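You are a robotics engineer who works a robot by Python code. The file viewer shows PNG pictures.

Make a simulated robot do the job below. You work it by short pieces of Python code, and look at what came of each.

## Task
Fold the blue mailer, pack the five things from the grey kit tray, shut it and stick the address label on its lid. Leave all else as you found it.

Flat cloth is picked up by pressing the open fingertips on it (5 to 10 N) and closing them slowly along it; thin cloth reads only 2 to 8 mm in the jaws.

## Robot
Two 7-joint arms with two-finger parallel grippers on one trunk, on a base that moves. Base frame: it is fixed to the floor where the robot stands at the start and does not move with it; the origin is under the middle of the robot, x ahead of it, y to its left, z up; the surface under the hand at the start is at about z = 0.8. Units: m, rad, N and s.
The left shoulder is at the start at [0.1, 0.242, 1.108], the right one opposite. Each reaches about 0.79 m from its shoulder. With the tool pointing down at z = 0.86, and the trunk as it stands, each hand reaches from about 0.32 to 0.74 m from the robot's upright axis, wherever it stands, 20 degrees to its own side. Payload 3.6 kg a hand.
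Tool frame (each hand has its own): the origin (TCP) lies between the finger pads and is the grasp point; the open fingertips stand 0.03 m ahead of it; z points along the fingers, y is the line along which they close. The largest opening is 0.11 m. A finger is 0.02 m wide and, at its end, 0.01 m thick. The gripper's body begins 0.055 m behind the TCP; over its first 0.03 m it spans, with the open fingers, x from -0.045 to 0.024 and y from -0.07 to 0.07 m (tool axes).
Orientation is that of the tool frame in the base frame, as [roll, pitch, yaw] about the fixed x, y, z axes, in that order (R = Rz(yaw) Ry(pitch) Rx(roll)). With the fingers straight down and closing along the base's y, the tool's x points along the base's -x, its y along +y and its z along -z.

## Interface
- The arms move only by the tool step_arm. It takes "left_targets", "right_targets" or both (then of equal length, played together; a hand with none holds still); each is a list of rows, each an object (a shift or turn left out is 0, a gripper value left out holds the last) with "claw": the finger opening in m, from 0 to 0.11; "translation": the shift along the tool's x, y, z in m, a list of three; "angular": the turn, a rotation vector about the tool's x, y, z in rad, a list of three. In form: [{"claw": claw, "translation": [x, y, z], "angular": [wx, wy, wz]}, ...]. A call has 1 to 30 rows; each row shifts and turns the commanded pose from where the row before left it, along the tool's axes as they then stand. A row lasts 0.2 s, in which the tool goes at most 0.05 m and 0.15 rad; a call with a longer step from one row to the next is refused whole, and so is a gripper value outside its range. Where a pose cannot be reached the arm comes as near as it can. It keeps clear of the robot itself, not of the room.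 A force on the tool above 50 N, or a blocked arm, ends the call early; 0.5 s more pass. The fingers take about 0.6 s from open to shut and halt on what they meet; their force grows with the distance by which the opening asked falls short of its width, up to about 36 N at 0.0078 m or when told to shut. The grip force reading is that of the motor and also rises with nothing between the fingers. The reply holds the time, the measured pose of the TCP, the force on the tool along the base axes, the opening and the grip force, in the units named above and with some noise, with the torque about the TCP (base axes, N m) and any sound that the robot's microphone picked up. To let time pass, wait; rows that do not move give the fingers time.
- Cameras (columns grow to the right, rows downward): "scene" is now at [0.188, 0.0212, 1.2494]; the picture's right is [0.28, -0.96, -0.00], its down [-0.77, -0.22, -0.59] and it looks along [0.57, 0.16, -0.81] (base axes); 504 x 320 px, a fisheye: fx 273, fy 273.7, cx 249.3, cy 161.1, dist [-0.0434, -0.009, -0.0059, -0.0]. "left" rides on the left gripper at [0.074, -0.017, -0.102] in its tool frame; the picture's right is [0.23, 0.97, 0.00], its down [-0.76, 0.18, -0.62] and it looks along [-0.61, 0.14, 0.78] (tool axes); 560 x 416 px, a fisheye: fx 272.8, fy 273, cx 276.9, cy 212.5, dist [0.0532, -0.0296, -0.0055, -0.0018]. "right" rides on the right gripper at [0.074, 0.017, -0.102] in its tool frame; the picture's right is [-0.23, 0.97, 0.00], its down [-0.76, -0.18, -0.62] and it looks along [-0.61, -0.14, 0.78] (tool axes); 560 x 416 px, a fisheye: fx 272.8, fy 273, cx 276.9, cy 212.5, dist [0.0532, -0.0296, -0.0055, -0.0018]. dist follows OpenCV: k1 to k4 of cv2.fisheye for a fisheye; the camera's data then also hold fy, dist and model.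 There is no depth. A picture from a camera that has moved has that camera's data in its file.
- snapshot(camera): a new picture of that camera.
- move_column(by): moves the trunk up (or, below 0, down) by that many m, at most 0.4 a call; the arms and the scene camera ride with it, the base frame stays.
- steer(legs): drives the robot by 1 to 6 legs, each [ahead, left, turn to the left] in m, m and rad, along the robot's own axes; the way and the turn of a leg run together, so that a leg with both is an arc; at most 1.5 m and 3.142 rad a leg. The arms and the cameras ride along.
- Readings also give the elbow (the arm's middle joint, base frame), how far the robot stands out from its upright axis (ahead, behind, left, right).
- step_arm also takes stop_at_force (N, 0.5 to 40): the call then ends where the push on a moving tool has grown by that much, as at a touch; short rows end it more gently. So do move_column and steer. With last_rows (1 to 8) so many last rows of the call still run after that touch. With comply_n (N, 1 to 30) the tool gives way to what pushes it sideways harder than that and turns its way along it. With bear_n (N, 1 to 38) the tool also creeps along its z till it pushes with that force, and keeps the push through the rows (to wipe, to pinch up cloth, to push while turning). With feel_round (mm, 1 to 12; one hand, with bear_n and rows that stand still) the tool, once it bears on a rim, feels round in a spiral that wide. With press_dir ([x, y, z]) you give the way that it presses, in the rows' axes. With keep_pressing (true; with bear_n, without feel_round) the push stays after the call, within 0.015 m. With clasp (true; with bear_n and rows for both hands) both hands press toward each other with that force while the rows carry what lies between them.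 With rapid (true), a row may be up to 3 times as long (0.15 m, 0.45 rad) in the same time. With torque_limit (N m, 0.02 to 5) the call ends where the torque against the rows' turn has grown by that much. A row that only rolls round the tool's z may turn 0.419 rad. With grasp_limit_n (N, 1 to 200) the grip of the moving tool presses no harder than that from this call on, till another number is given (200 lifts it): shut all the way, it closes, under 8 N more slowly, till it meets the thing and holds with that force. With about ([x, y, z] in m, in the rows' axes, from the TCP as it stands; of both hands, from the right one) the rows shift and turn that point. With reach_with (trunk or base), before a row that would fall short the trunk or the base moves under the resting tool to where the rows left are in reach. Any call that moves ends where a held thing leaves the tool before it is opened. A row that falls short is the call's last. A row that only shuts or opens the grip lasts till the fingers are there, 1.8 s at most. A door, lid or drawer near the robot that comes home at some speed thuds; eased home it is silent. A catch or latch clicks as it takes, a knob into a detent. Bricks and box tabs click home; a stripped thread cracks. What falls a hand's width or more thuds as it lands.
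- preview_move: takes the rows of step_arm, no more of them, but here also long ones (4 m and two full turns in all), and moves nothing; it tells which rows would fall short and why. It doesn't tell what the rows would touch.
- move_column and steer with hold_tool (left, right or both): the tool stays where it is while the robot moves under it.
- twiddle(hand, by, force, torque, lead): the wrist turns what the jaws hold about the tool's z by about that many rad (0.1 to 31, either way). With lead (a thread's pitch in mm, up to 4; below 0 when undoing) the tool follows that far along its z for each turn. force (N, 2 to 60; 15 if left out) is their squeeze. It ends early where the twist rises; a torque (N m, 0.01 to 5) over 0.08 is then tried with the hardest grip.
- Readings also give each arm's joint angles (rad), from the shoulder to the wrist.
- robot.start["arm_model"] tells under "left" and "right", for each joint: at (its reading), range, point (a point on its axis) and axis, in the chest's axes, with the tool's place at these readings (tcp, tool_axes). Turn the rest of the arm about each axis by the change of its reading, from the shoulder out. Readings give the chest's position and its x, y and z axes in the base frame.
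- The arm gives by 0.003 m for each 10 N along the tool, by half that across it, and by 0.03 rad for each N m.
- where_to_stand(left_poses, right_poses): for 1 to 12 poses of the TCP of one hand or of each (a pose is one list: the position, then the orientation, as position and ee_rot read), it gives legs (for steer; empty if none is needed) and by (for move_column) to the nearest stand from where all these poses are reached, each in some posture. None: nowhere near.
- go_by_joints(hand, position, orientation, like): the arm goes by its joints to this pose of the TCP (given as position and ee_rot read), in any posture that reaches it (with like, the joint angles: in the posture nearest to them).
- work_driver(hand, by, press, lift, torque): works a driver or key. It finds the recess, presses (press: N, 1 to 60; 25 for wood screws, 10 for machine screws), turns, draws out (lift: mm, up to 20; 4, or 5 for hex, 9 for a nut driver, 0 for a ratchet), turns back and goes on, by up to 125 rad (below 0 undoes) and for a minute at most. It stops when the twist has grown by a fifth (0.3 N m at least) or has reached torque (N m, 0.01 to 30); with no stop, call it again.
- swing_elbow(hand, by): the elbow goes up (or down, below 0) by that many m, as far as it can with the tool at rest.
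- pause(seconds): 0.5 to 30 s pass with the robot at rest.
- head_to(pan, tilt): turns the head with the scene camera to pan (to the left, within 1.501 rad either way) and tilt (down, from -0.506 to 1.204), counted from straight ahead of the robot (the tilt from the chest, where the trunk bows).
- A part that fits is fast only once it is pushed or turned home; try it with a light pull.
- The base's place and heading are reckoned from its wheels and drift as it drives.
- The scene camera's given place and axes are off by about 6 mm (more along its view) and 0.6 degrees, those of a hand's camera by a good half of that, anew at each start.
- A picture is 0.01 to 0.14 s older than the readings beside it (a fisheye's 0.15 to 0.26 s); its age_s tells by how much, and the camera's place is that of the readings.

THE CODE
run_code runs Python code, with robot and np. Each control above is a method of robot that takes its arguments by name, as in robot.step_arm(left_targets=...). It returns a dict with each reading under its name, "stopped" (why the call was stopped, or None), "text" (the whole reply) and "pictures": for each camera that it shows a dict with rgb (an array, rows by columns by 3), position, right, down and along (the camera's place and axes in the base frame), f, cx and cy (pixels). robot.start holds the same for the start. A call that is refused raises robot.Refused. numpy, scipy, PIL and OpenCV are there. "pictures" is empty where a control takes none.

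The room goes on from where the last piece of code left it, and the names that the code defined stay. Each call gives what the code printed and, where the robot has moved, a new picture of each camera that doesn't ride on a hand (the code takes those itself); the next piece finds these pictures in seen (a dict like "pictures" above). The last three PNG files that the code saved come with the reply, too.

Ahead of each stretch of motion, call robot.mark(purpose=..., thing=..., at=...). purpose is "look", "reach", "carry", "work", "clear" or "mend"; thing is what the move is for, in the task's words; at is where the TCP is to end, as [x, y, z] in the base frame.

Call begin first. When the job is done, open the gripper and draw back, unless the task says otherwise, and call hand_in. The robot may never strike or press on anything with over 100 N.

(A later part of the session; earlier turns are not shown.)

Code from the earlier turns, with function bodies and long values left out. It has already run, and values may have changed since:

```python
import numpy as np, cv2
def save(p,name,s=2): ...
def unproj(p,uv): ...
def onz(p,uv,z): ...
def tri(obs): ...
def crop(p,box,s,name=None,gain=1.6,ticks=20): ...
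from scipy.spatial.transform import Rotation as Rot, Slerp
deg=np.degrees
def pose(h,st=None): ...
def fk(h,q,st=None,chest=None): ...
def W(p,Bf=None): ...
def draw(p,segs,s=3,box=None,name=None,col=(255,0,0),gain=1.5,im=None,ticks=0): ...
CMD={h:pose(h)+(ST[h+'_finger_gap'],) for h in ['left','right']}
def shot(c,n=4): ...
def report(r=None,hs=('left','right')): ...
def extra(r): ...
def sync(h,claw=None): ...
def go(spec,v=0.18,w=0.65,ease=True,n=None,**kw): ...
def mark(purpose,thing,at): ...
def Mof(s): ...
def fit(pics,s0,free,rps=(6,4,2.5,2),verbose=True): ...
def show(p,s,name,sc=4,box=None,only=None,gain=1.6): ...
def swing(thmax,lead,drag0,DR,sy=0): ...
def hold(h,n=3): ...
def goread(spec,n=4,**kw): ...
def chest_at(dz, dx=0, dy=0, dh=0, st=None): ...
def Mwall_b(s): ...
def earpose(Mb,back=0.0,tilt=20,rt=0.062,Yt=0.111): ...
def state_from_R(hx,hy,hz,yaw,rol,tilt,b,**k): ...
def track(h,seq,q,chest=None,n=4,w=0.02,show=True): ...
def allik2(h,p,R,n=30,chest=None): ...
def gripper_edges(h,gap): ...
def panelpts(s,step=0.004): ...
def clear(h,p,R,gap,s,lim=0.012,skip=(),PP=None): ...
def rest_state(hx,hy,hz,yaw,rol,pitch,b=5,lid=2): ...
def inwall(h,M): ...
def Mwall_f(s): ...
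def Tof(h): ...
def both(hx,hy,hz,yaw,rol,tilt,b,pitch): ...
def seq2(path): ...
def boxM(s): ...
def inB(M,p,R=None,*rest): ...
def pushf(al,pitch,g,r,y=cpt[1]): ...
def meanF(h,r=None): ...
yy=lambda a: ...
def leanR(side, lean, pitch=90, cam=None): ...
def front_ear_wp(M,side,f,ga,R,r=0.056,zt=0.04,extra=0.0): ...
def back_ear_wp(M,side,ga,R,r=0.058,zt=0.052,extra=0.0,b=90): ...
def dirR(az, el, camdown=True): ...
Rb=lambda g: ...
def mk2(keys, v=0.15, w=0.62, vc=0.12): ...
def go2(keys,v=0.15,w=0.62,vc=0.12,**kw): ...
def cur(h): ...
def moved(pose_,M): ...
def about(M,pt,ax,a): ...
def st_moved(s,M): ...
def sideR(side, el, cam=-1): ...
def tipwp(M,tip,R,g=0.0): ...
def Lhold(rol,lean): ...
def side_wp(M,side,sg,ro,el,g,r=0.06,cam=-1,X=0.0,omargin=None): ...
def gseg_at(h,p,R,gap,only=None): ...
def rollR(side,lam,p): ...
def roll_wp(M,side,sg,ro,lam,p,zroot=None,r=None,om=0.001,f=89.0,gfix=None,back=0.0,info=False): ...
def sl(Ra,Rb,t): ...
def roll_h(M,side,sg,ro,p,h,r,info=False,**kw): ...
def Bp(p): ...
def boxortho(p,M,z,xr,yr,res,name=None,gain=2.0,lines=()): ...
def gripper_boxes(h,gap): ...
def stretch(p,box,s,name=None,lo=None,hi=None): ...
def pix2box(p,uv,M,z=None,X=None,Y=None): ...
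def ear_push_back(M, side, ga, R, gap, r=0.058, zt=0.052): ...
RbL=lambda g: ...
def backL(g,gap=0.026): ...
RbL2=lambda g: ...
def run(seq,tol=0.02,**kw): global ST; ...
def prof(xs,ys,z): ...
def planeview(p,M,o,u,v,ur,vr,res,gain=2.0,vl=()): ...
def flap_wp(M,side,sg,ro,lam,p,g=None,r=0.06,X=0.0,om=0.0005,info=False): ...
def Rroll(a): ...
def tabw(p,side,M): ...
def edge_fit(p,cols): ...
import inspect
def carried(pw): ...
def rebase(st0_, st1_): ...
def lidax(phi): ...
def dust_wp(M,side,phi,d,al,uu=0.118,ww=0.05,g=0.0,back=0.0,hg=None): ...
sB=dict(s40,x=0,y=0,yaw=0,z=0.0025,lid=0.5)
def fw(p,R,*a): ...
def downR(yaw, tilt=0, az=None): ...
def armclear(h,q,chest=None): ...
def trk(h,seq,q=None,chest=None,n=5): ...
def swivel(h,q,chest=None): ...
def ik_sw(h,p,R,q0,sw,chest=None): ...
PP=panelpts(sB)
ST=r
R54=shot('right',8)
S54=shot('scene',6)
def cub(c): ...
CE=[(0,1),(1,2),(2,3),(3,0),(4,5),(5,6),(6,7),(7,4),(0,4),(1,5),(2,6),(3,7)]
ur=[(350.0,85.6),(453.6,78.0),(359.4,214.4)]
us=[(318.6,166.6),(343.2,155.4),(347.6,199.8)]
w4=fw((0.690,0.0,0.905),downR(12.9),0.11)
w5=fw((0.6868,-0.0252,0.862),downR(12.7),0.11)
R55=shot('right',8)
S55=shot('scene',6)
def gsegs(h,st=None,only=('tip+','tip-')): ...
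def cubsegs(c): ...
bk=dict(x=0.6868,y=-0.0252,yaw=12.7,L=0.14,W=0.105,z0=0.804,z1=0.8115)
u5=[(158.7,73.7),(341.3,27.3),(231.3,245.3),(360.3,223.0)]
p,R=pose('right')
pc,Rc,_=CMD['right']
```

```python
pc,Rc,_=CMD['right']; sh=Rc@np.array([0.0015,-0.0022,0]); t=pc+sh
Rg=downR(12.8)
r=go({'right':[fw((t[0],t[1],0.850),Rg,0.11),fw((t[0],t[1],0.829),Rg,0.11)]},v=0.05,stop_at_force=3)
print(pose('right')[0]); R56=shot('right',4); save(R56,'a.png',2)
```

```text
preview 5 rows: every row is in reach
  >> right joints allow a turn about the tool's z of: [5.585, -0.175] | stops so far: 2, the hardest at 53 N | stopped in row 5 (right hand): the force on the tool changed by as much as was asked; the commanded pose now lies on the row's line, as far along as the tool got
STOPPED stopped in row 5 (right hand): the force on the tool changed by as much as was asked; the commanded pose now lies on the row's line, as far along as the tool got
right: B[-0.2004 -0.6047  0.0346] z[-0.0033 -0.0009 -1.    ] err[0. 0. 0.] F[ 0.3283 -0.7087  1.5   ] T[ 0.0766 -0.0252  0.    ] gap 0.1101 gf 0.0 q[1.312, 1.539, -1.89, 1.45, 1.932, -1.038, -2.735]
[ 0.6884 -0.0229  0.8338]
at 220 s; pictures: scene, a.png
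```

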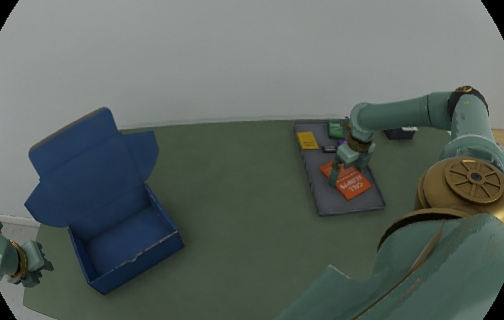

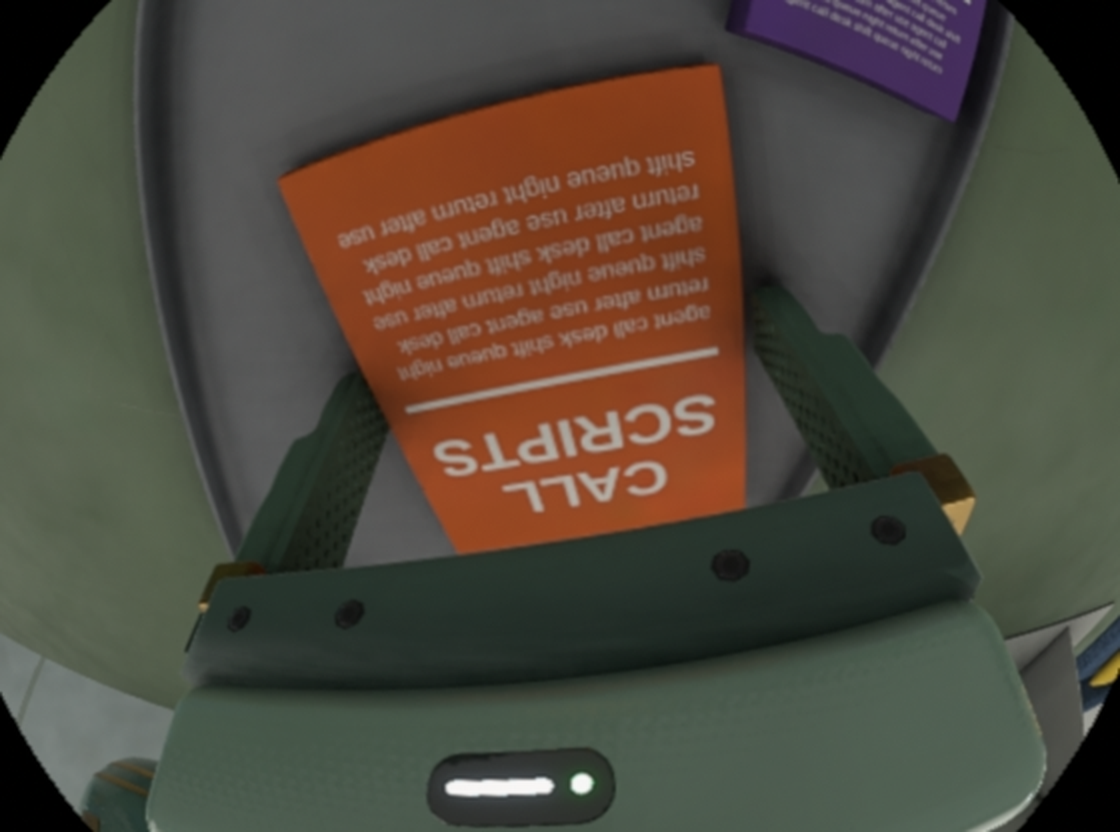

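```python
pc,Rc,_=CMD['right']
r=go({'right':[fw(pc+[0,0,0.0005],Rc,0.0)]},n=1,grasp_limit_n=22) if False else None
seq={'right':[(pc+[0,0,0.0005],Rc,0.0)]}
r=run(seq,grasp_limit_n=22); report(hs=['right'])
RB=lambda yaw,tilt=0,az=None: downR(yaw,tilt,az)   # in B
carry=[fw((0.690,-0.020,0.87),downR(12.8),0.0),fw((0.695,0.02,0.925),downR(5),0.0),fw((0.69,0.18,0.95),downR(-22),0.0),fw((0.655,0.37,0.95),downR(-50),0.0),((-0.025,-0.11,0.148),RB(-88),0.0),((-0.005,-0.015,0.143),RB(-90),0.0),((0.0,0,0.135),RB(-90),0.0)]
o=trk('right',carry)
for a,b in zip(carry[2:],carry[3:]):
    for t in np.linspace(0,1,4): print(clear('right',a[0]*(1-t)+b[0]*t,sl(a[1],b[1],t),0.104,sB,lim=0.025,PP=PP),end=' ')
print(); print(clear('right',np.array([0,0,0.034]),RB(-90),0.11,sB,lim=0.015,PP=PP))
```

```text
>> right joints allow a turn about the tool's z of: [5.585, -0.175] | stops so far: 2, the hardest at 53 N
right: B[-0.1993 -0.6056  0.035 ] z[-0.0055  0.0029 -1.    ] err[ 0.0011 -0.001  -0.0001] F[-0.0237 -0.9846  0.5   ] T[-0.0043 -0.009  -0.01  ] gap 0.1048 gf 21.7 q[1.312, 1.541, -1.887, 1.449, 1.939, -1.044, -2.733]
   [ 1.37  1.61 -1.83  1.53  1.93 -1.18 -2.67] err 0.0 elbow [ 0.453 -0.082  1.214] d 0.474 sheet 0.152
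   [ 1.45  1.64 -1.71  1.68  1.95 -1.42 -2.31] err 0.0 elbow [ 0.447 -0.086  1.22 ] d 0.445 sheet 0.156
   [ 1.53  1.38 -1.68  1.88  1.94 -1.6  -1.29] err 0.0 elbow [ 0.513 -0.038  1.21 ] d 0.4 sheet 0.195
   [ 1.61  0.87 -1.75  1.85  1.94 -1.62 -0.32] err 0.0 elbow [0.596 0.094 1.204] d 0.408 sheet 0.305
   [ 1.62  0.47 -1.77  1.57  1.99 -1.61  0.02] err 0.0 elbow [0.61  0.218 1.202] d 0.465 sheet 0.361
   [ 1.6   0.16 -1.75  1.26  2.03 -1.62  0.05] err 0.0 elbow [0.586 0.312 1.194] d 0.52 sheet 0.371
   [ 1.57  0.1  -1.75  1.17  2.03 -1.62  0.03] err 0.0 elbow [0.577 0.329 1.187] d 0.532 sheet 0.371
[] [] [] [] Traceback (most recent call last):
  File "code143", line 9, in <module>
    for t in np.linspace(0,1,4): print(clear('right',a[0]*(1-t)+b[0]*t,sl(a[1],b[1],t),0.104,sB,lim=0.025,PP=PP),end=' ')
                                                                ~~~~^~
TypeError: can't multiply sequence by non-int of type 'numpy.float64'
at 221 s; pictures: scene
```

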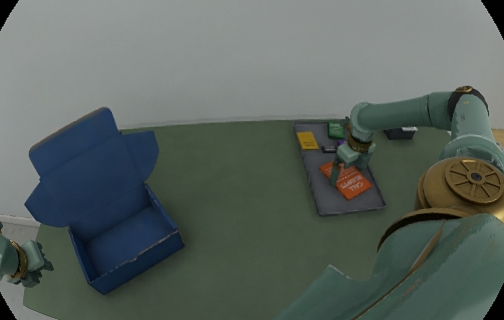

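```python
def pathclear(h,wps,s,PP,lim=0.02,gap=None,n=5,skip=()):
    worst={}
    for a,b in zip(wps,wps[1:]):
        for t in np.linspace(0,1,n):
            g=gap if gap is not None else a[2]*(1-t)+b[2]*t
            for bn,pn,d in clear(h,np.array(a[0])*(1-t)+np.array(b[0])*t,sl(a[1],b[1],t),g,s,lim=lim,PP=PP,skip=skip): worst[(bn,pn)]=min(d,worst.get((bn,pn),9))
    print(h,'near:',worst); return worst
w_=pathclear('right',carry[2:],sB,PP,0.025,0.105); pathclear('right',[carry[-1],((0,0,0.034),RB(-90),0.11)],sB,PP,0.015,0.11)
if min(list(w_.values())+[1])>0.01:
    mark('carry','orange booklet',(0,0,0.034))
    r=go({'right':carry},v=0.2)
    print(ST['right_elbow']); R57=shot('right',4); save(R57,'a.png',2); L57=shot('left',4); save(L57,'b.png',2); S57=shot('scene',4)
```

```text
right near: {('fing-', 'lid'): 0.0228}
right near: {('fing+', 'f'): 0.01, ('fing-', 'b'): 0.0126, ('tip+', 'table'): 0.004, ('tip+', 'base'): 0.0015, ('root+', 'f'): 0.01, ('tip-', 'table'): 0.004, ('tip-', 'base'): 0.0015}
preview 19 rows: every row is in reach
  >> right joints allow a turn about the tool's z of: [3.316, -3.142] | stops so far: 2, the hardest at 53 N
right: B[0.0009 0.0017 0.1387] z[-0.0056  0.004  -1.    ] err[0.0009 0.0017 0.0037] F[ 0.0712  0.8514 -1.5   ] T[ 0.0271 -0.0128  0.02  ] gap 0.1048 gf 21.1 q[1.564, 0.103, -1.714, 1.175, 2.021, -1.653, 0.042]
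[0.5783, 0.3257, 1.1845]
at 225 s; pictures: scene, a.png, b.png
```

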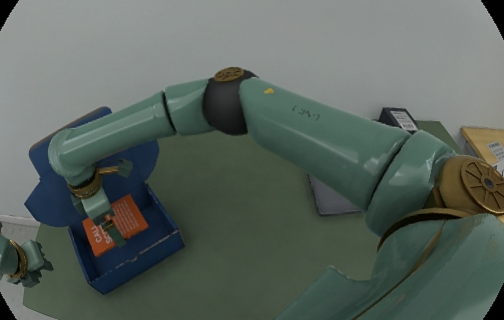

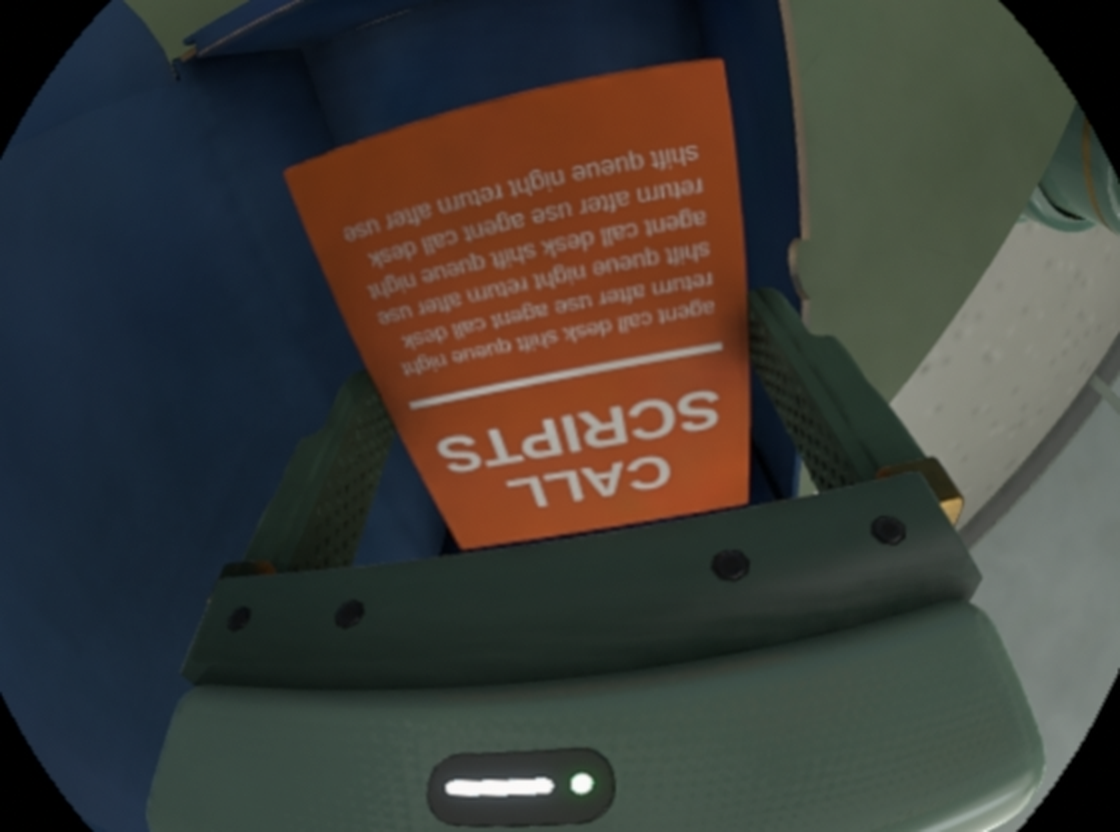

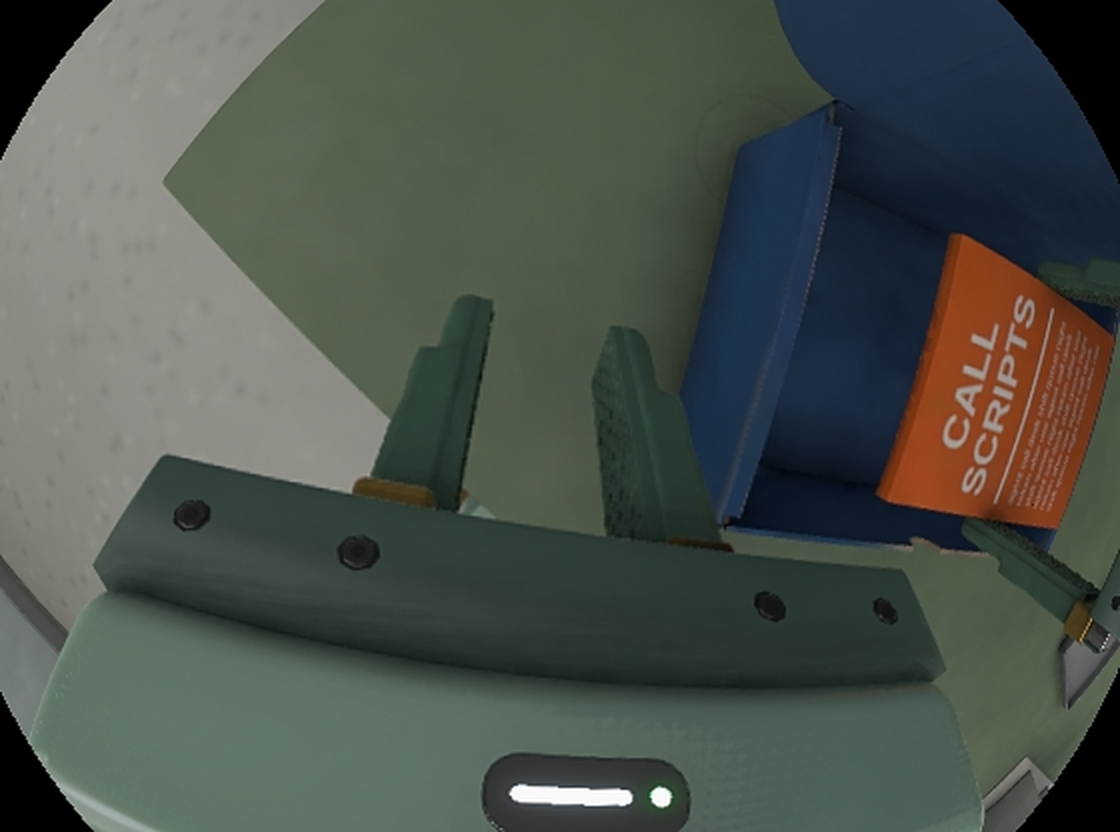

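```python
s57=fit([R57,L57],sB,['x','y','yaw','lid']); show(R57,sB,'a.png',sc=2,box=(0,0,560,416))
crop(S55,(290,112,370,162),14,'b.png',1.5,ticks=10) if 'ticks' in inspect.signature(crop).parameters else None
picks=dict(yellow=((0.868,0.027),-7,12),green=((0.893,-0.088),-22,22),purple=((0.797,-0.088),-10,10),black=((0.812,-0.024),-8,8))
for dz in [-0.09,-0.05]:
    ch=chest_at(dz); print('trunk',dz)
    for n,((x,y),yw,tl) in picks.items():
        cy=yw-180 if n in('yellow','green') else yw-90
        R_=downR(cy,tl,yw if n in('yellow','green') else yw-90+0) if n in('yellow','green') else downR(cy,0)
        sq=[((0,0,0.14),RB(-90)),fw((0.69,0.38,0.95),downR(-80)),fw((0.78,0.18,0.95),sl(downR(-80),R_,0.6)),fw((x-0.02,y+0.02,0.92),R_),fw((x,y,0.838),R_)]
        print(n); out=track('right',sq,np.array(ST['right_joint angles']),ch,n=4,show=False)
        for s_,q in list(zip(sq,out))[2:]:
            f=fk('right',q,chest=ch); print('  ',np.round(q,2),'err',round(np.linalg.norm(f[0]-W(s_[0])),4),np.round(f[2][3],3),'d',round(np.linalg.norm(f[2][5]-f[2][1]),3),'sheet',round(armclear('right',q,ch),3))
```

```text
[6, 71] med px 0.19 x=0.0012, y=0.0001, yaw=-0.1(0.2), lid=6.2(2.6)
trunk -0.09
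yellow
   [ 1.95  1.38 -1.76  1.74  2.05 -1.72  0.74] err 0.0 [ 0.54  -0.02   1.144] d 0.431 sheet 0.187
   [ 1.88  1.41 -1.8   1.33  1.96 -1.52  0.97] err 0.0 [ 0.532 -0.028  1.136] d 0.509 sheet 0.175
   [ 1.67  1.3  -1.85  1.08  1.98 -1.22  0.73] err 0.0 [ 0.556 -0.003  1.116] d 0.545 sheet 0.202
green
   [ 1.93  1.42 -1.75  1.85  1.88 -1.64  0.94] err 0.0 [ 0.529 -0.03   1.141] d 0.407 sheet 0.173
   [ 1.84  1.46 -1.8   1.09  1.82 -1.3   0.89] err 0.0 [ 0.52  -0.038  1.132] d 0.544 sheet 0.158
   [ 1.56  1.27 -1.83  0.72  2.03 -1.    0.59] err 0.0 [0.559 0.001 1.103] d 0.582 sheet 0.204
purple
   [ 1.89  1.3  -1.7   1.62  2.21 -1.89 -0.14] err 0.0 [ 0.556 -0.004  1.143] d 0.456 sheet 0.208
   [ 1.84  1.59 -1.73  1.19  2.16 -1.8  -0.76] err 0.0 [ 0.488 -0.06   1.131] d 0.53 sheet 0.123
   [ 1.63  1.43 -1.85  0.89  2.25 -1.46 -1.08] err 0.0 [ 0.527 -0.031  1.116] d 0.567 sheet 0.163
black
   [ 1.88  1.3  -1.69  1.62  2.21 -1.89 -0.16] err 0.0 [ 0.556 -0.004  1.143] d 0.456 sheet 0.208
   [ 1.82  1.52 -1.71  1.3   2.16 -1.8  -0.62] err 0.0 [ 0.507 -0.048  1.133] d 0.513 sheet 0.143
   [ 1.63  1.39 -1.8   1.04  2.17 -1.48 -0.9 ] err 0.0 [ 0.536 -0.023  1.116] d 0.55 sheet 0.175
trunk -0.05
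yellow
   [ 1.79  1.33 -1.76  1.68  1.96 -1.58  0.67] err 0.0 [ 0.539 -0.016  1.176] d 0.445 sheet 0.203
   [ 1.72  1.34 -1.79  1.23  1.93 -1.38  0.9 ] err 0.0 [ 0.535 -0.019  1.167] d 0.523 sheet 0.194
   [ 1.49  1.18 -1.8   0.91  2.02 -1.12  0.63] err 0.0 [0.562 0.016 1.134] d 0.564 sheet 0.221
green
   [ 1.78  1.37 -1.76  1.79  1.78 -1.5   0.89] err 0.0 [ 0.529 -0.026  1.174] d 0.422 sheet 0.19
   [ 1.65  1.38 -1.78  0.98  1.84 -1.15  0.83] err 0.0 [ 0.525 -0.028  1.162] d 0.557 sheet 0.18
   [ 1.32  1.08 -1.69  0.39  2.15 -0.98  0.4 ] err 0.0 [0.571 0.039 1.104] d 0.6 sheet 0.236
purple
   [ 1.74  1.25 -1.7   1.55  2.12 -1.75 -0.23] err 0.0 [0.554 0.002 1.173] d 0.47 sheet 0.22
   [ 1.65  1.52 -1.73  1.11  2.16 -1.63 -0.85] err 0.0 [ 0.493 -0.055  1.167] d 0.541 sheet 0.148
   [ 1.4   1.3  -1.78  0.71  2.32 -1.38 -1.19] err 0.0 [ 0.538 -0.012  1.132] d 0.583 sheet 0.187
black
   [ 1.74  1.25 -1.7   1.55  2.12 -1.75 -0.25] err 0.0 [0.554 0.002 1.173] d 0.47 sheet 0.22
   [ 1.65  1.45 -1.71  1.22  2.13 -1.64 -0.71] err 0.0 [ 0.51  -0.042  1.166] d 0.526 sheet 0.165
   [ 1.44  1.27 -1.75  0.88  2.2  -1.38 -1.  ] err 0.0 [ 0.544 -0.006  1.136] d 0.568 sheet 0.196
at 225 s; pictures: a.png, b.png
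```

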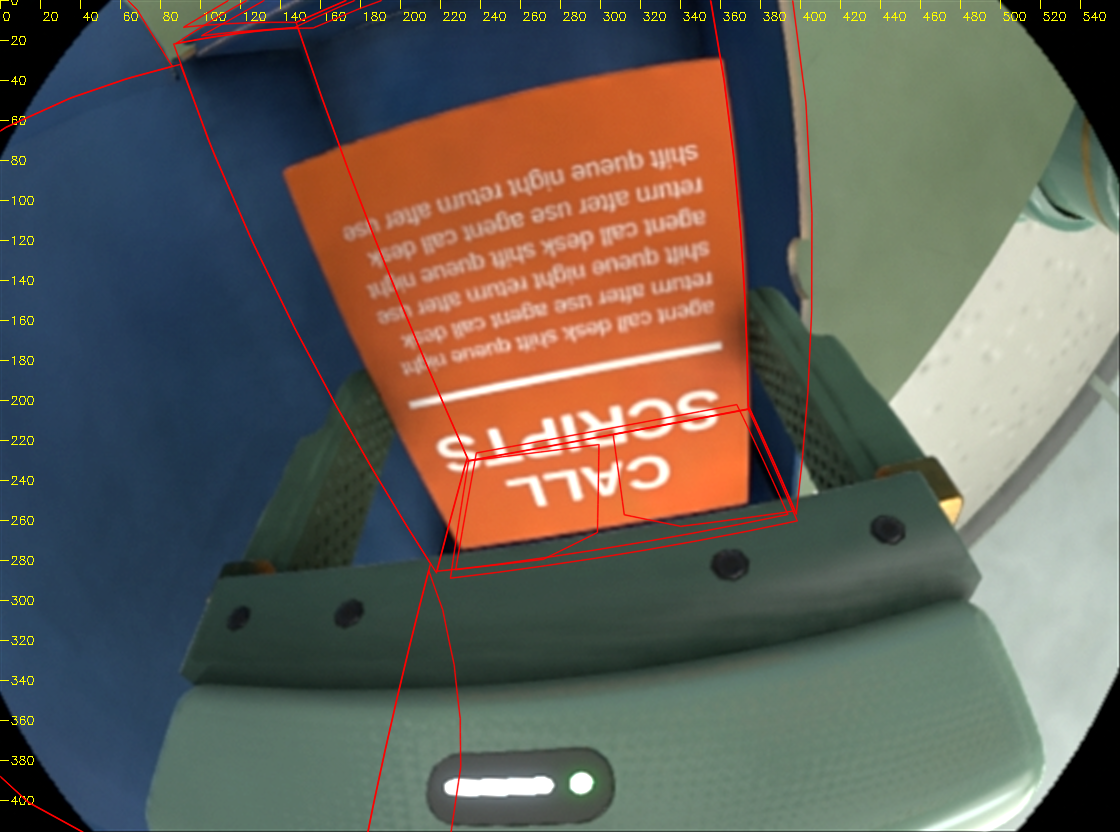

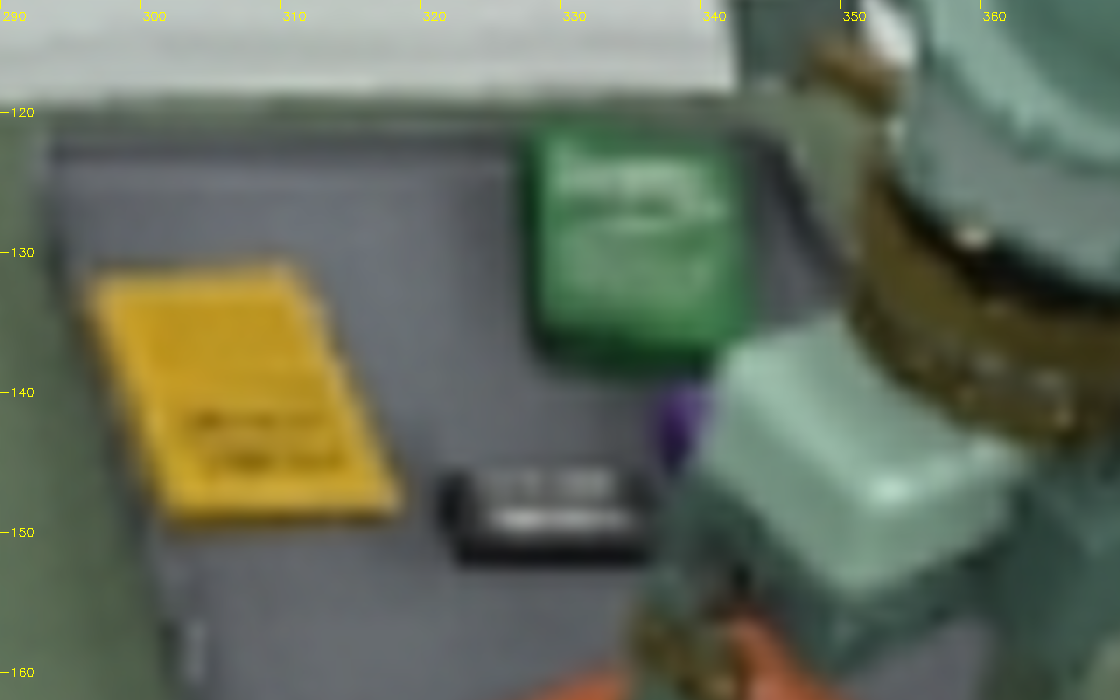

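```python
r=robot.move_column(by=-0.09); ST=r; extra(r); print(r['chest position'],r['stopped']); sync('left'); sync('right'); report()
if not r['stopped']:
    r=go({'right':[((0.002,0,0.029),RB(-90),0.0)]},v=0.04,stop_at_force=2.5)
```

```text
>> stops so far: 2, the hardest at 53 N
[0.1974, 0.4111, 1.1412] None
left: B[-0.0313  0.2097  0.0606] z[ 0.3709 -0.0018 -0.9287] err[0. 0. 0.] F[0.2188 0.2283 0.5   ] T[-0.0043 -0.009   0.    ] gap 0.0301 gf 0.0 q[1.431, 0.867, -1.506, 2.065, -2.691, 1.627, 0.723]
right: B[ 0.0032 -0.0013  0.0492] z[-0.0036  0.004  -1.    ] err[0. 0. 0.] F[ 0.3807 -1.0654 -0.4   ] T[ 0.0186 -0.0309  0.05  ] gap 0.1048 gf 22.1 q[1.538, 0.168, -1.553, 1.335, 1.927, -1.808, 0.197]
preview 4 rows: every row is in reach
  >> right joints allow a turn about the tool's z of: [3.316, -3.316] | stops so far: 2, the hardest at 53 N | stopped in row 4 (right hand): the force on the tool changed by as much as was asked; the commanded pose now lies on the row's line, as far along as the tool got
STOPPED stopped in row 4 (right hand): the force on the tool changed by as much as was asked; the commanded pose now lies on the row's line, as far along as the tool got
right: B[0.0018 0.0002 0.0359] z[-0.0036  0.     -1.    ] err[0. 0. 0.] F[-0.6327  0.2996 -0.3   ] T[ 0.0181 -0.0086  0.02  ] gap 0.1048 gf 21.5 q[1.513, 0.157, -1.56, 1.316, 1.892, -1.787, 0.183]
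at 228 s; pictures: scene
```

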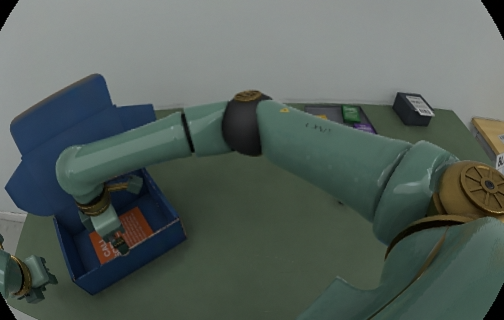

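```python
p,R,_=cur('right')
mark('clear','orange booklet',(0,0,0.13))
r=run({'right':[(CMD['right'][0],CMD['right'][1],0.11)]}); report(hs=['right'])
robot.mark(purpose='reach',thing='yellow card',at=[0.868,0.027,0.834])
wp=[((0.002,0,0.075),RB(-90),0.11,0.12),((0.0,-0.005,0.125),RB(-90),0.11),((-0.015,-0.05,0.145),RB(-91),0.11),((-0.025,-0.15,0.15),RB(-94),0.11),fw((0.72,0.33,0.945),downR(-78),0.11),fw((0.81,0.15,0.925),downR(-92),0.108),fw((0.858,0.05,0.895),downR(-97),0.108),fw((0.865,0.028,0.868),downR(-97),0.108)]
w_=pathclear('right',wp[1:5],sB,PP,0.025); o=trk('right',wp[3:])
r=go({'right':wp},v=0.2); print(ST['right_elbow'])
R58=shot('right',8); S58=shot('scene',6); save(R58,'a.png',2)
```

```text
>> right joints allow a turn about the tool's z of: [3.316, -3.316] | stops so far: 2, the hardest at 53 N
right: B[0.0014 0.0004 0.0359] z[-0.0036  0.     -1.    ] err[-0.0004  0.0002  0.    ] F[ 0.5899 -0.39   -0.4   ] T[-0.0133 -0.0048 -0.01  ] gap 0.11 gf 0.1 q[1.513, 0.157, -1.56, 1.318, 1.894, -1.787, 0.185]
right near: {('tip+', 'f'): 0.0191, ('tip-', 'lid'): 0.0234, ('fing-', 'lid'): 0.0196, ('root-', 'lid'): 0.0232}
   [ 1.75  0.66 -1.54  1.8   2.19 -1.94  0.31] err 0.0 elbow [0.637 0.174 1.133] d 0.418 sheet 0.331
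   [ 1.71  1.02 -1.5   1.82  2.18 -1.95  0.12] err 0.0 elbow [0.606 0.064 1.128] d 0.415 sheet 0.27
   [ 1.62  1.27 -1.45  1.45  2.13 -1.88 -0.29] err 0.0 elbow [ 0.563 -0.     1.122] d 0.489 sheet 0.208
   [ 1.55  1.21 -1.42  0.98  2.1  -1.79 -0.66] err 0.0 elbow [0.572 0.012 1.111] d 0.557 sheet 0.22
   [ 1.49  1.17 -1.42  0.82  2.08 -1.71 -0.81] err 0.0 elbow [0.579 0.023 1.1  ] d 0.573 sheet 0.229
preview 21 rows: every row is in reach
  >> right joints allow a turn about the tool's z of: [3.84, -2.094] | stops so far: 2, the hardest at 53 N
right: B[-0.0203 -0.6376  0.0648] z[ 0.006   0.0009 -1.    ] err[-0.0013 -0.0034 -0.004 ] F[-0.3995 -0.1427  0.6   ] T[-0.0228  0.0219  0.    ] gap 0.11 gf 0.0 q[1.438, 1.171, -1.333, 0.82, 2.053, -1.721, -0.813]
[0.5759, 0.02, 1.0951]
at 233 s; pictures: scene, a.png
```

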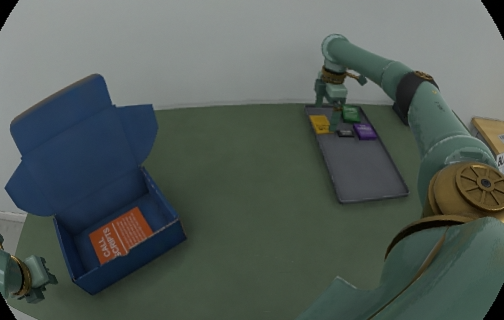

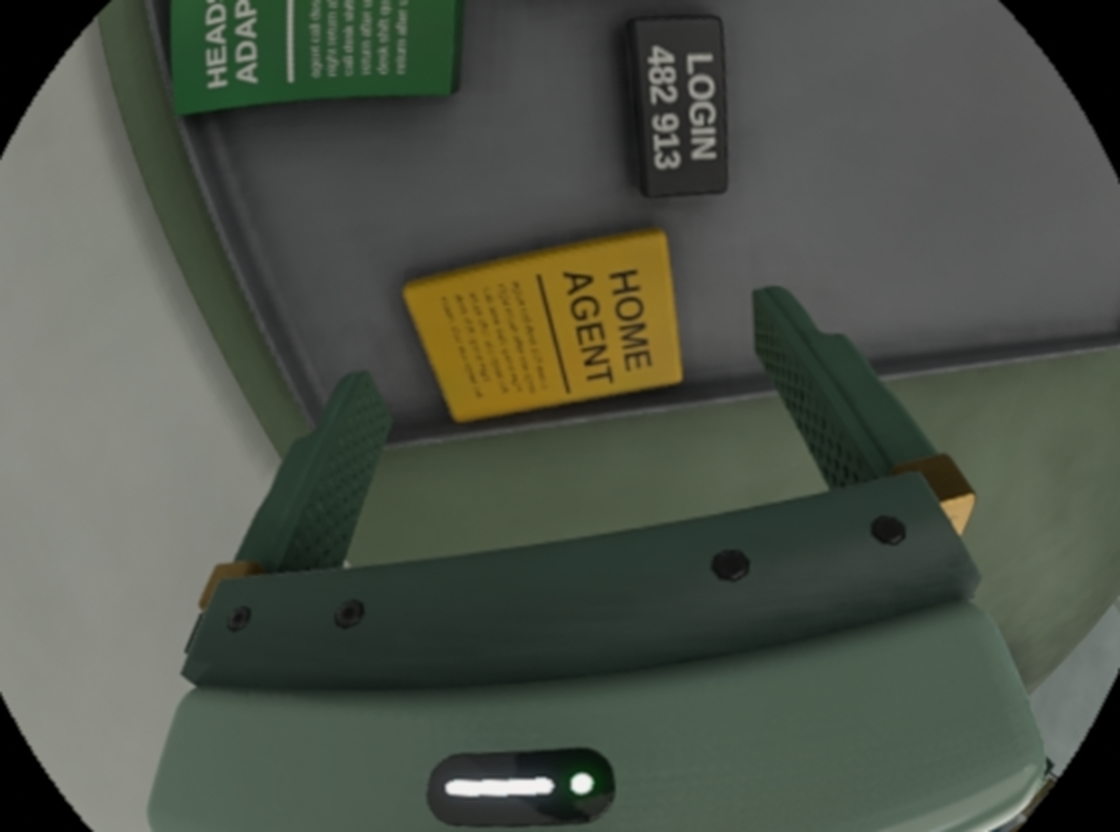

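```python
def rect(p,uv,z):
    P=onz(p,uv,z); c=P.mean(0); e1=((P[1]-P[0])+(P[2]-P[3]))/2; e2=((P[3]-P[0])+(P[2]-P[1]))/2
    print(z,'c',c,'e1',round(np.linalg.norm(e1),4),round(deg(np.arctan2(e1[1],e1[0])),1),'e2',round(np.linalg.norm(e2),4),round(deg(np.arctan2(e2[1],e2[0])),1)); return c,e1,e2
uy=[(333.8,117.3),(202.8,146.0),(228,211.3),(341.5,190.7)]
for z in [0.806,0.809,0.812]: rect(R58,uy,z)
ub=[(360,8.5),(317,9.5),(323.5,98.5),(364,96.5)]
for z in [0.812,0.816,0.82]: rect(R58,ub,z)
for z in [0.825,0.83,0.835]: print(z,onz(R58,[(226,47.5),(90,58)],z))
print(onz(R58,[(230,42)],0.804),onz(R58,[(315.5,88),(314,12)],0.804))
for a,b in [((364,96.5),(407,25.4)),((323.5,98.5),(412.4,4.6)),((360,8.5),(451,49))]: print(tri([(R58,a),(R54,b)]))
crop(R58,(70,0,390,240),4,'a.png',1.6)
```

```text
0.806 c [0.8725 0.0339 0.806 ] e1 0.0847 -7.2 e2 0.055 81.8
0.809 c [0.8719 0.0323 0.809 ] e1 0.0831 -7.2 e2 0.054 81.8
0.812 c [0.8713 0.0308 0.812 ] e1 0.0815 -7.2 e2 0.053 81.8
0.812 c [ 0.8129 -0.0248  0.812 ] e1 0.0232 -13.3 e2 0.0499 77.4
0.816 c [ 0.8136 -0.0254  0.816 ] e1 0.0226 -13.3 e2 0.0486 77.4
0.82 c [ 0.8144 -0.0261  0.82  ] e1 0.022 -13.3 e2 0.0473 77.4
0.825 [[ 0.8673 -0.0488  0.825 ]
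 [ 0.9383 -0.0817  0.825 ]]
0.83 [[ 0.8664 -0.0489  0.83  ]
 [ 0.9348 -0.0805  0.83  ]]
0.835 [[ 0.8654 -0.0489  0.835 ]
 [ 0.9313 -0.0794  0.835 ]]
[[ 0.868  -0.0507  0.804 ]] [[ 0.832  -0.0084  0.804 ]
 [ 0.8194 -0.0508  0.804 ]]
(array([ 0.8059, -0.0006,  0.818 ]), [array([ 3.6, -2.5]), array([-0.9, -2.8])])
(array([ 0.8271, -0.0053,  0.8153]), [array([ 4.7, -3.3]), array([-0.8, -3.5])])
(array([ 0.7951, -0.0479,  0.8164]), [array([ 4. , -3.1]), array([-1.1, -2.8])])
at 233 s; pictures: a.png
```

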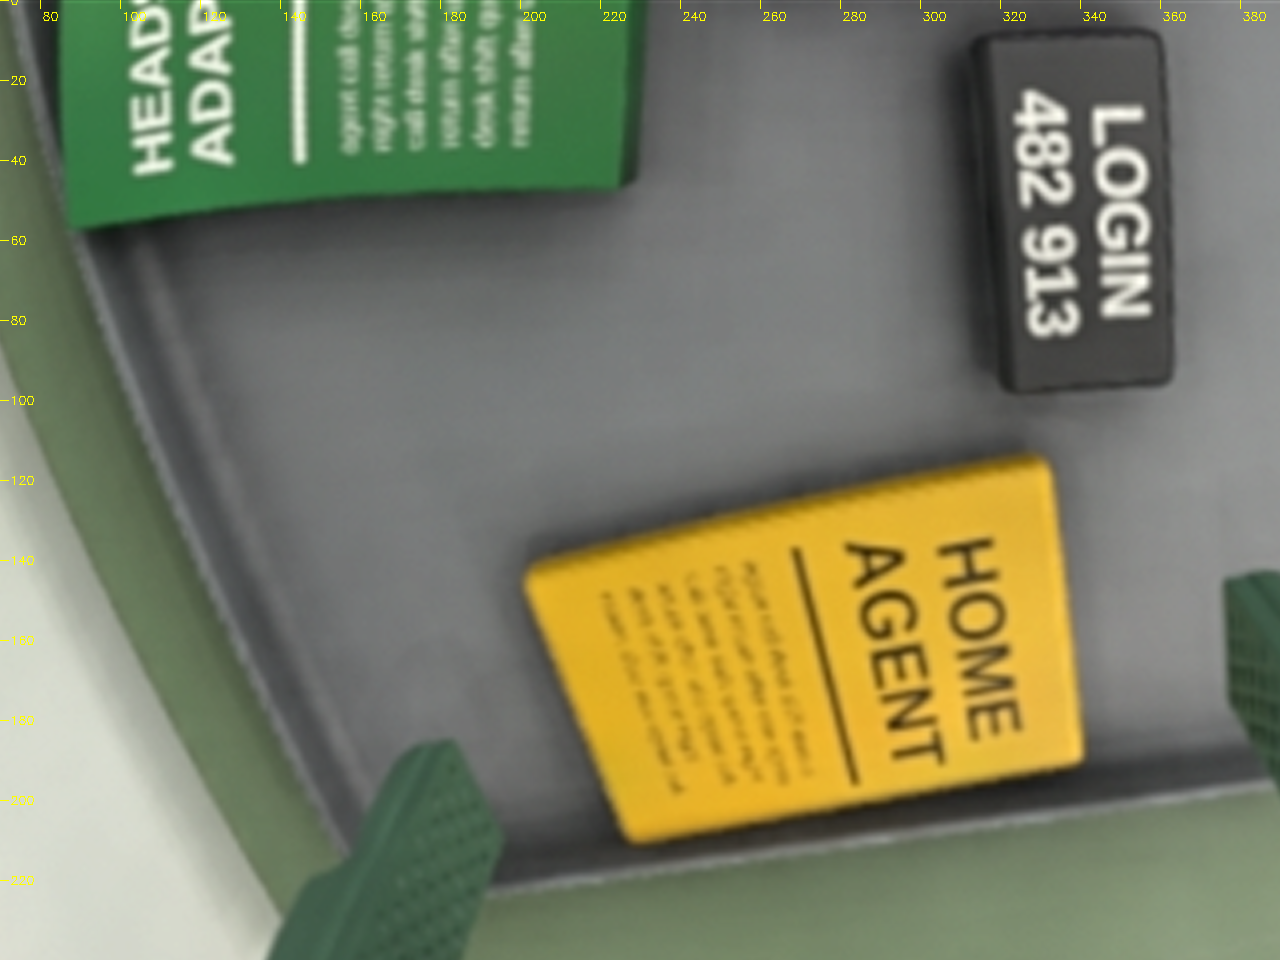

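```python
def off(h): return pose(h)[0]-CMD[h][0]
e=off('right'); t=np.array([0.872,0.0318,0])-e; Rg=downR(-97.5)
r=go({'right':[fw((t[0],t[1],0.852-e[2]),Rg,0.103),fw((t[0],t[1],0.829-e[2]),Rg,0.103)]},v=0.05,stop_at_force=3)
print(pose('right')[0])
if r['stopped'] and abs(pose('right')[0][2]-0.833)<0.0035:
    pc,Rc,_=CMD['right']; r=run({'right':[(pc+[0,0,0.0004],Rc,0.0)]},grasp_limit_n=18); report(hs=['right'])
R59=shot('right',4); save(R59,'a.png',2)
```

```text
preview 5 rows: every row is in reach
  >> right joints allow a turn about the tool's z of: [3.84, -2.094] | stops so far: 2, the hardest at 53 N | stopped in row 5 (right hand): the force on the tool changed by as much as was asked; the commanded pose now lies on the row's line, as far along as the tool got
STOPPED stopped in row 5 (right hand): the force on the tool changed by as much as was asked; the commanded pose now lies on the row's line, as far along as the tool got
right: B[-0.0093 -0.6313  0.0355] z[ 0.0046  0.0006 -1.    ] err[0. 0. 0.] F[ 0.0904 -0.0428 -0.5   ] T[ 0.0271 -0.0128 -0.03  ] gap 0.1032 gf 0.1 q[1.388, 1.091, -1.323, 0.714, 2.025, -1.651, -0.866]
[0.8725 0.0348 0.8347]
  >> right joints allow a turn about the tool's z of: [3.84, -2.094] | stops so far: 2, the hardest at 53 N
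right: B[-0.0097 -0.6314  0.036 ] z[ 0.0024  0.0008 -1.    ] err[-0.0004 -0.0001  0.0001] F[ 0.7182 -0.1188  0.6   ] T[-0.0395 -0.0366  0.01  ] gap 0.0829 gf 16.0 q[1.388, 1.093, -1.321, 0.717, 2.025, -1.653, -0.864]
at 237 s; pictures: scene, a.png
```

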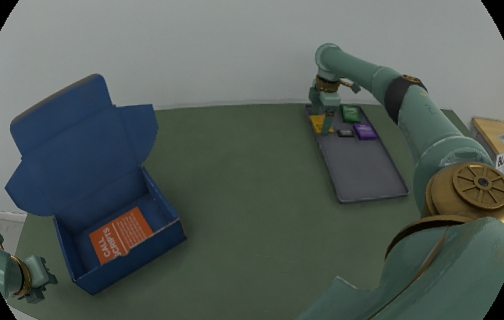

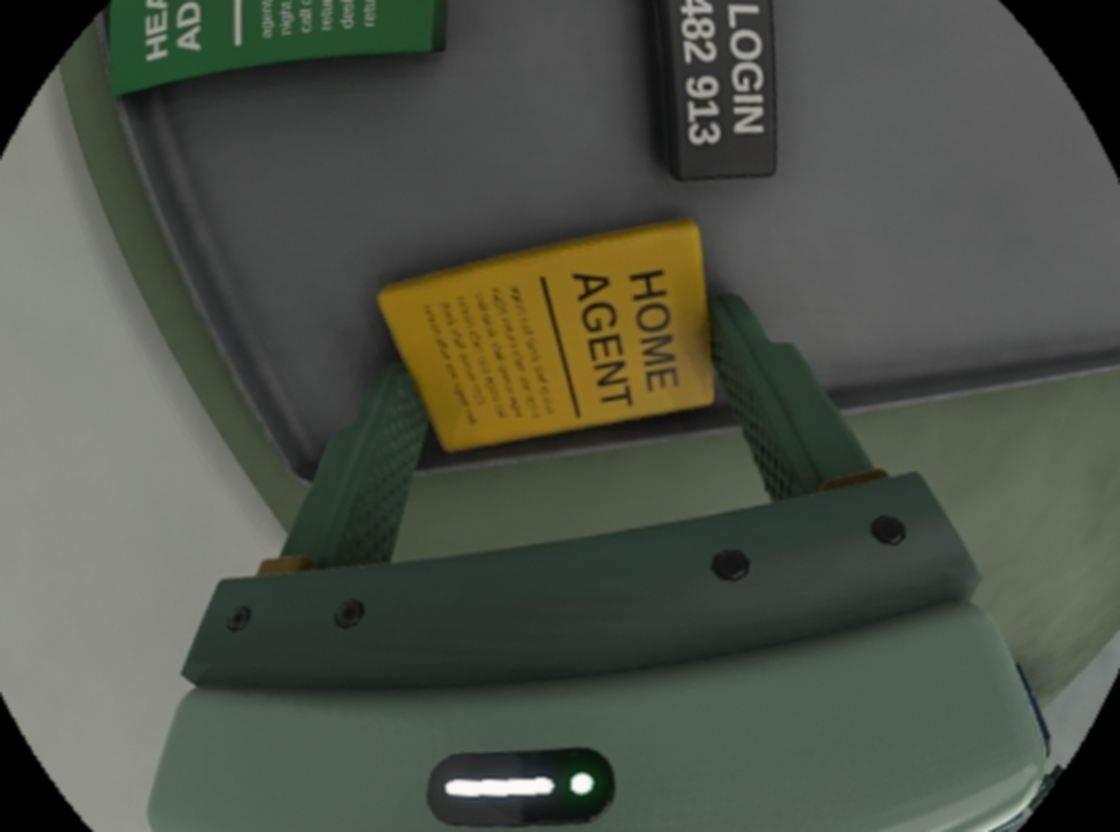

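```python
mark('carry','yellow card',(0.002,0.038,0.044))
pc=CMD['right'][0]
wp=[fw(pc+[-0.002,0,0.025],downR(-97.5),0.0,0.12),fw((0.845,0.07,0.905),downR(-96),0.0),fw((0.79,0.19,0.94),downR(-88),0.0),fw((0.71,0.35,0.95),downR(-77),0.0),((-0.022,-0.13,0.15),RB(-93),0.0),((-0.005,0.0,0.135),RB(-90),0.0),((0.002,0.034,0.10),RB(-90),0.0),((0.002,0.038,0.058),RB(-90),0.0,0.12)]
w_=pathclear('right',wp[3:],sB,PP,0.02,0.084)
r=go({'right':wp},v=0.2)
if not r['stopped'] and r['right_finger_gap']>0.075:
    r=go({'right':[((0.002,0.038,0.037),RB(-90),0.0)]},v=0.04,stop_at_force=2.5)
R60=shot('right',4); save(R60,'a.png',2)
```

```text
right near: {}
preview 22 rows: every row is in reach
  >> right joints allow a turn about the tool's z of: [2.967, -3.665] | stops so far: 2, the hardest at 53 N | stopped in row 12 (right hand): the held thing left the tool; the commanded pose is now the measured one
STOPPED stopped in row 12 (right hand): the held thing left the tool; the commanded pose is now the measured one
right: B[-0.0221 -0.3261  0.148 ] z[-0.0024 -0.0066 -1.    ] err[0. 0. 0.] F[-1.0702 -0.1571  0.2   ] T[ 0.009  -0.0043  0.04  ] gap 0.0634 gf 0.0 q[1.625, 1.066, -1.389, 1.801, 2.19, -2.025, 0.127]
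at 240 s; pictures: scene, a.png
```

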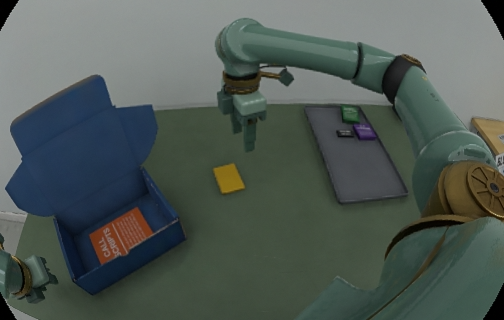

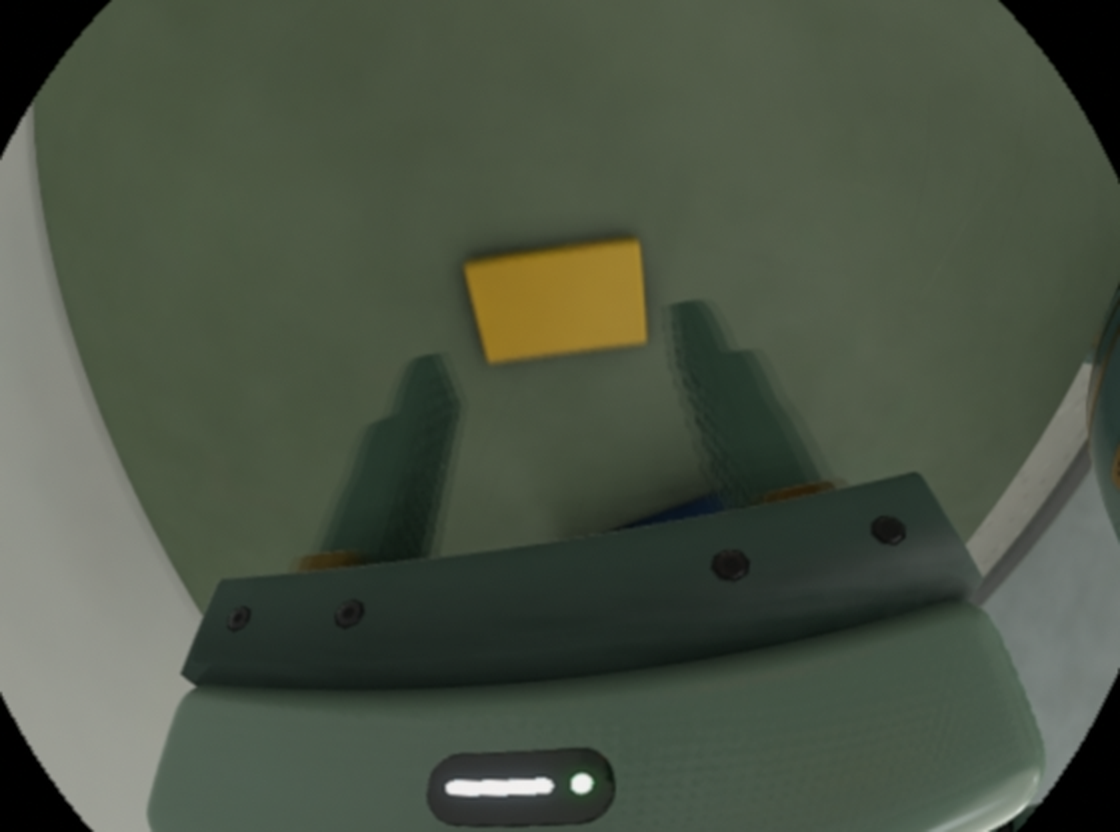

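```python
r=robot.snapshot(camera='right'); print(r['text'][:1500])
R60=shot('right',8); S60=shot('scene',8)
crop(R60,(215,100,345,200),9,'a.png',1.6); crop(S60,(205,155,255,200),20,'b.png',1.6); crop(R59,(170,95,390,240),6,'c.png',1.8)
```

```text
taken
at 242 s; pictures: a.png, b.png, c.png
```

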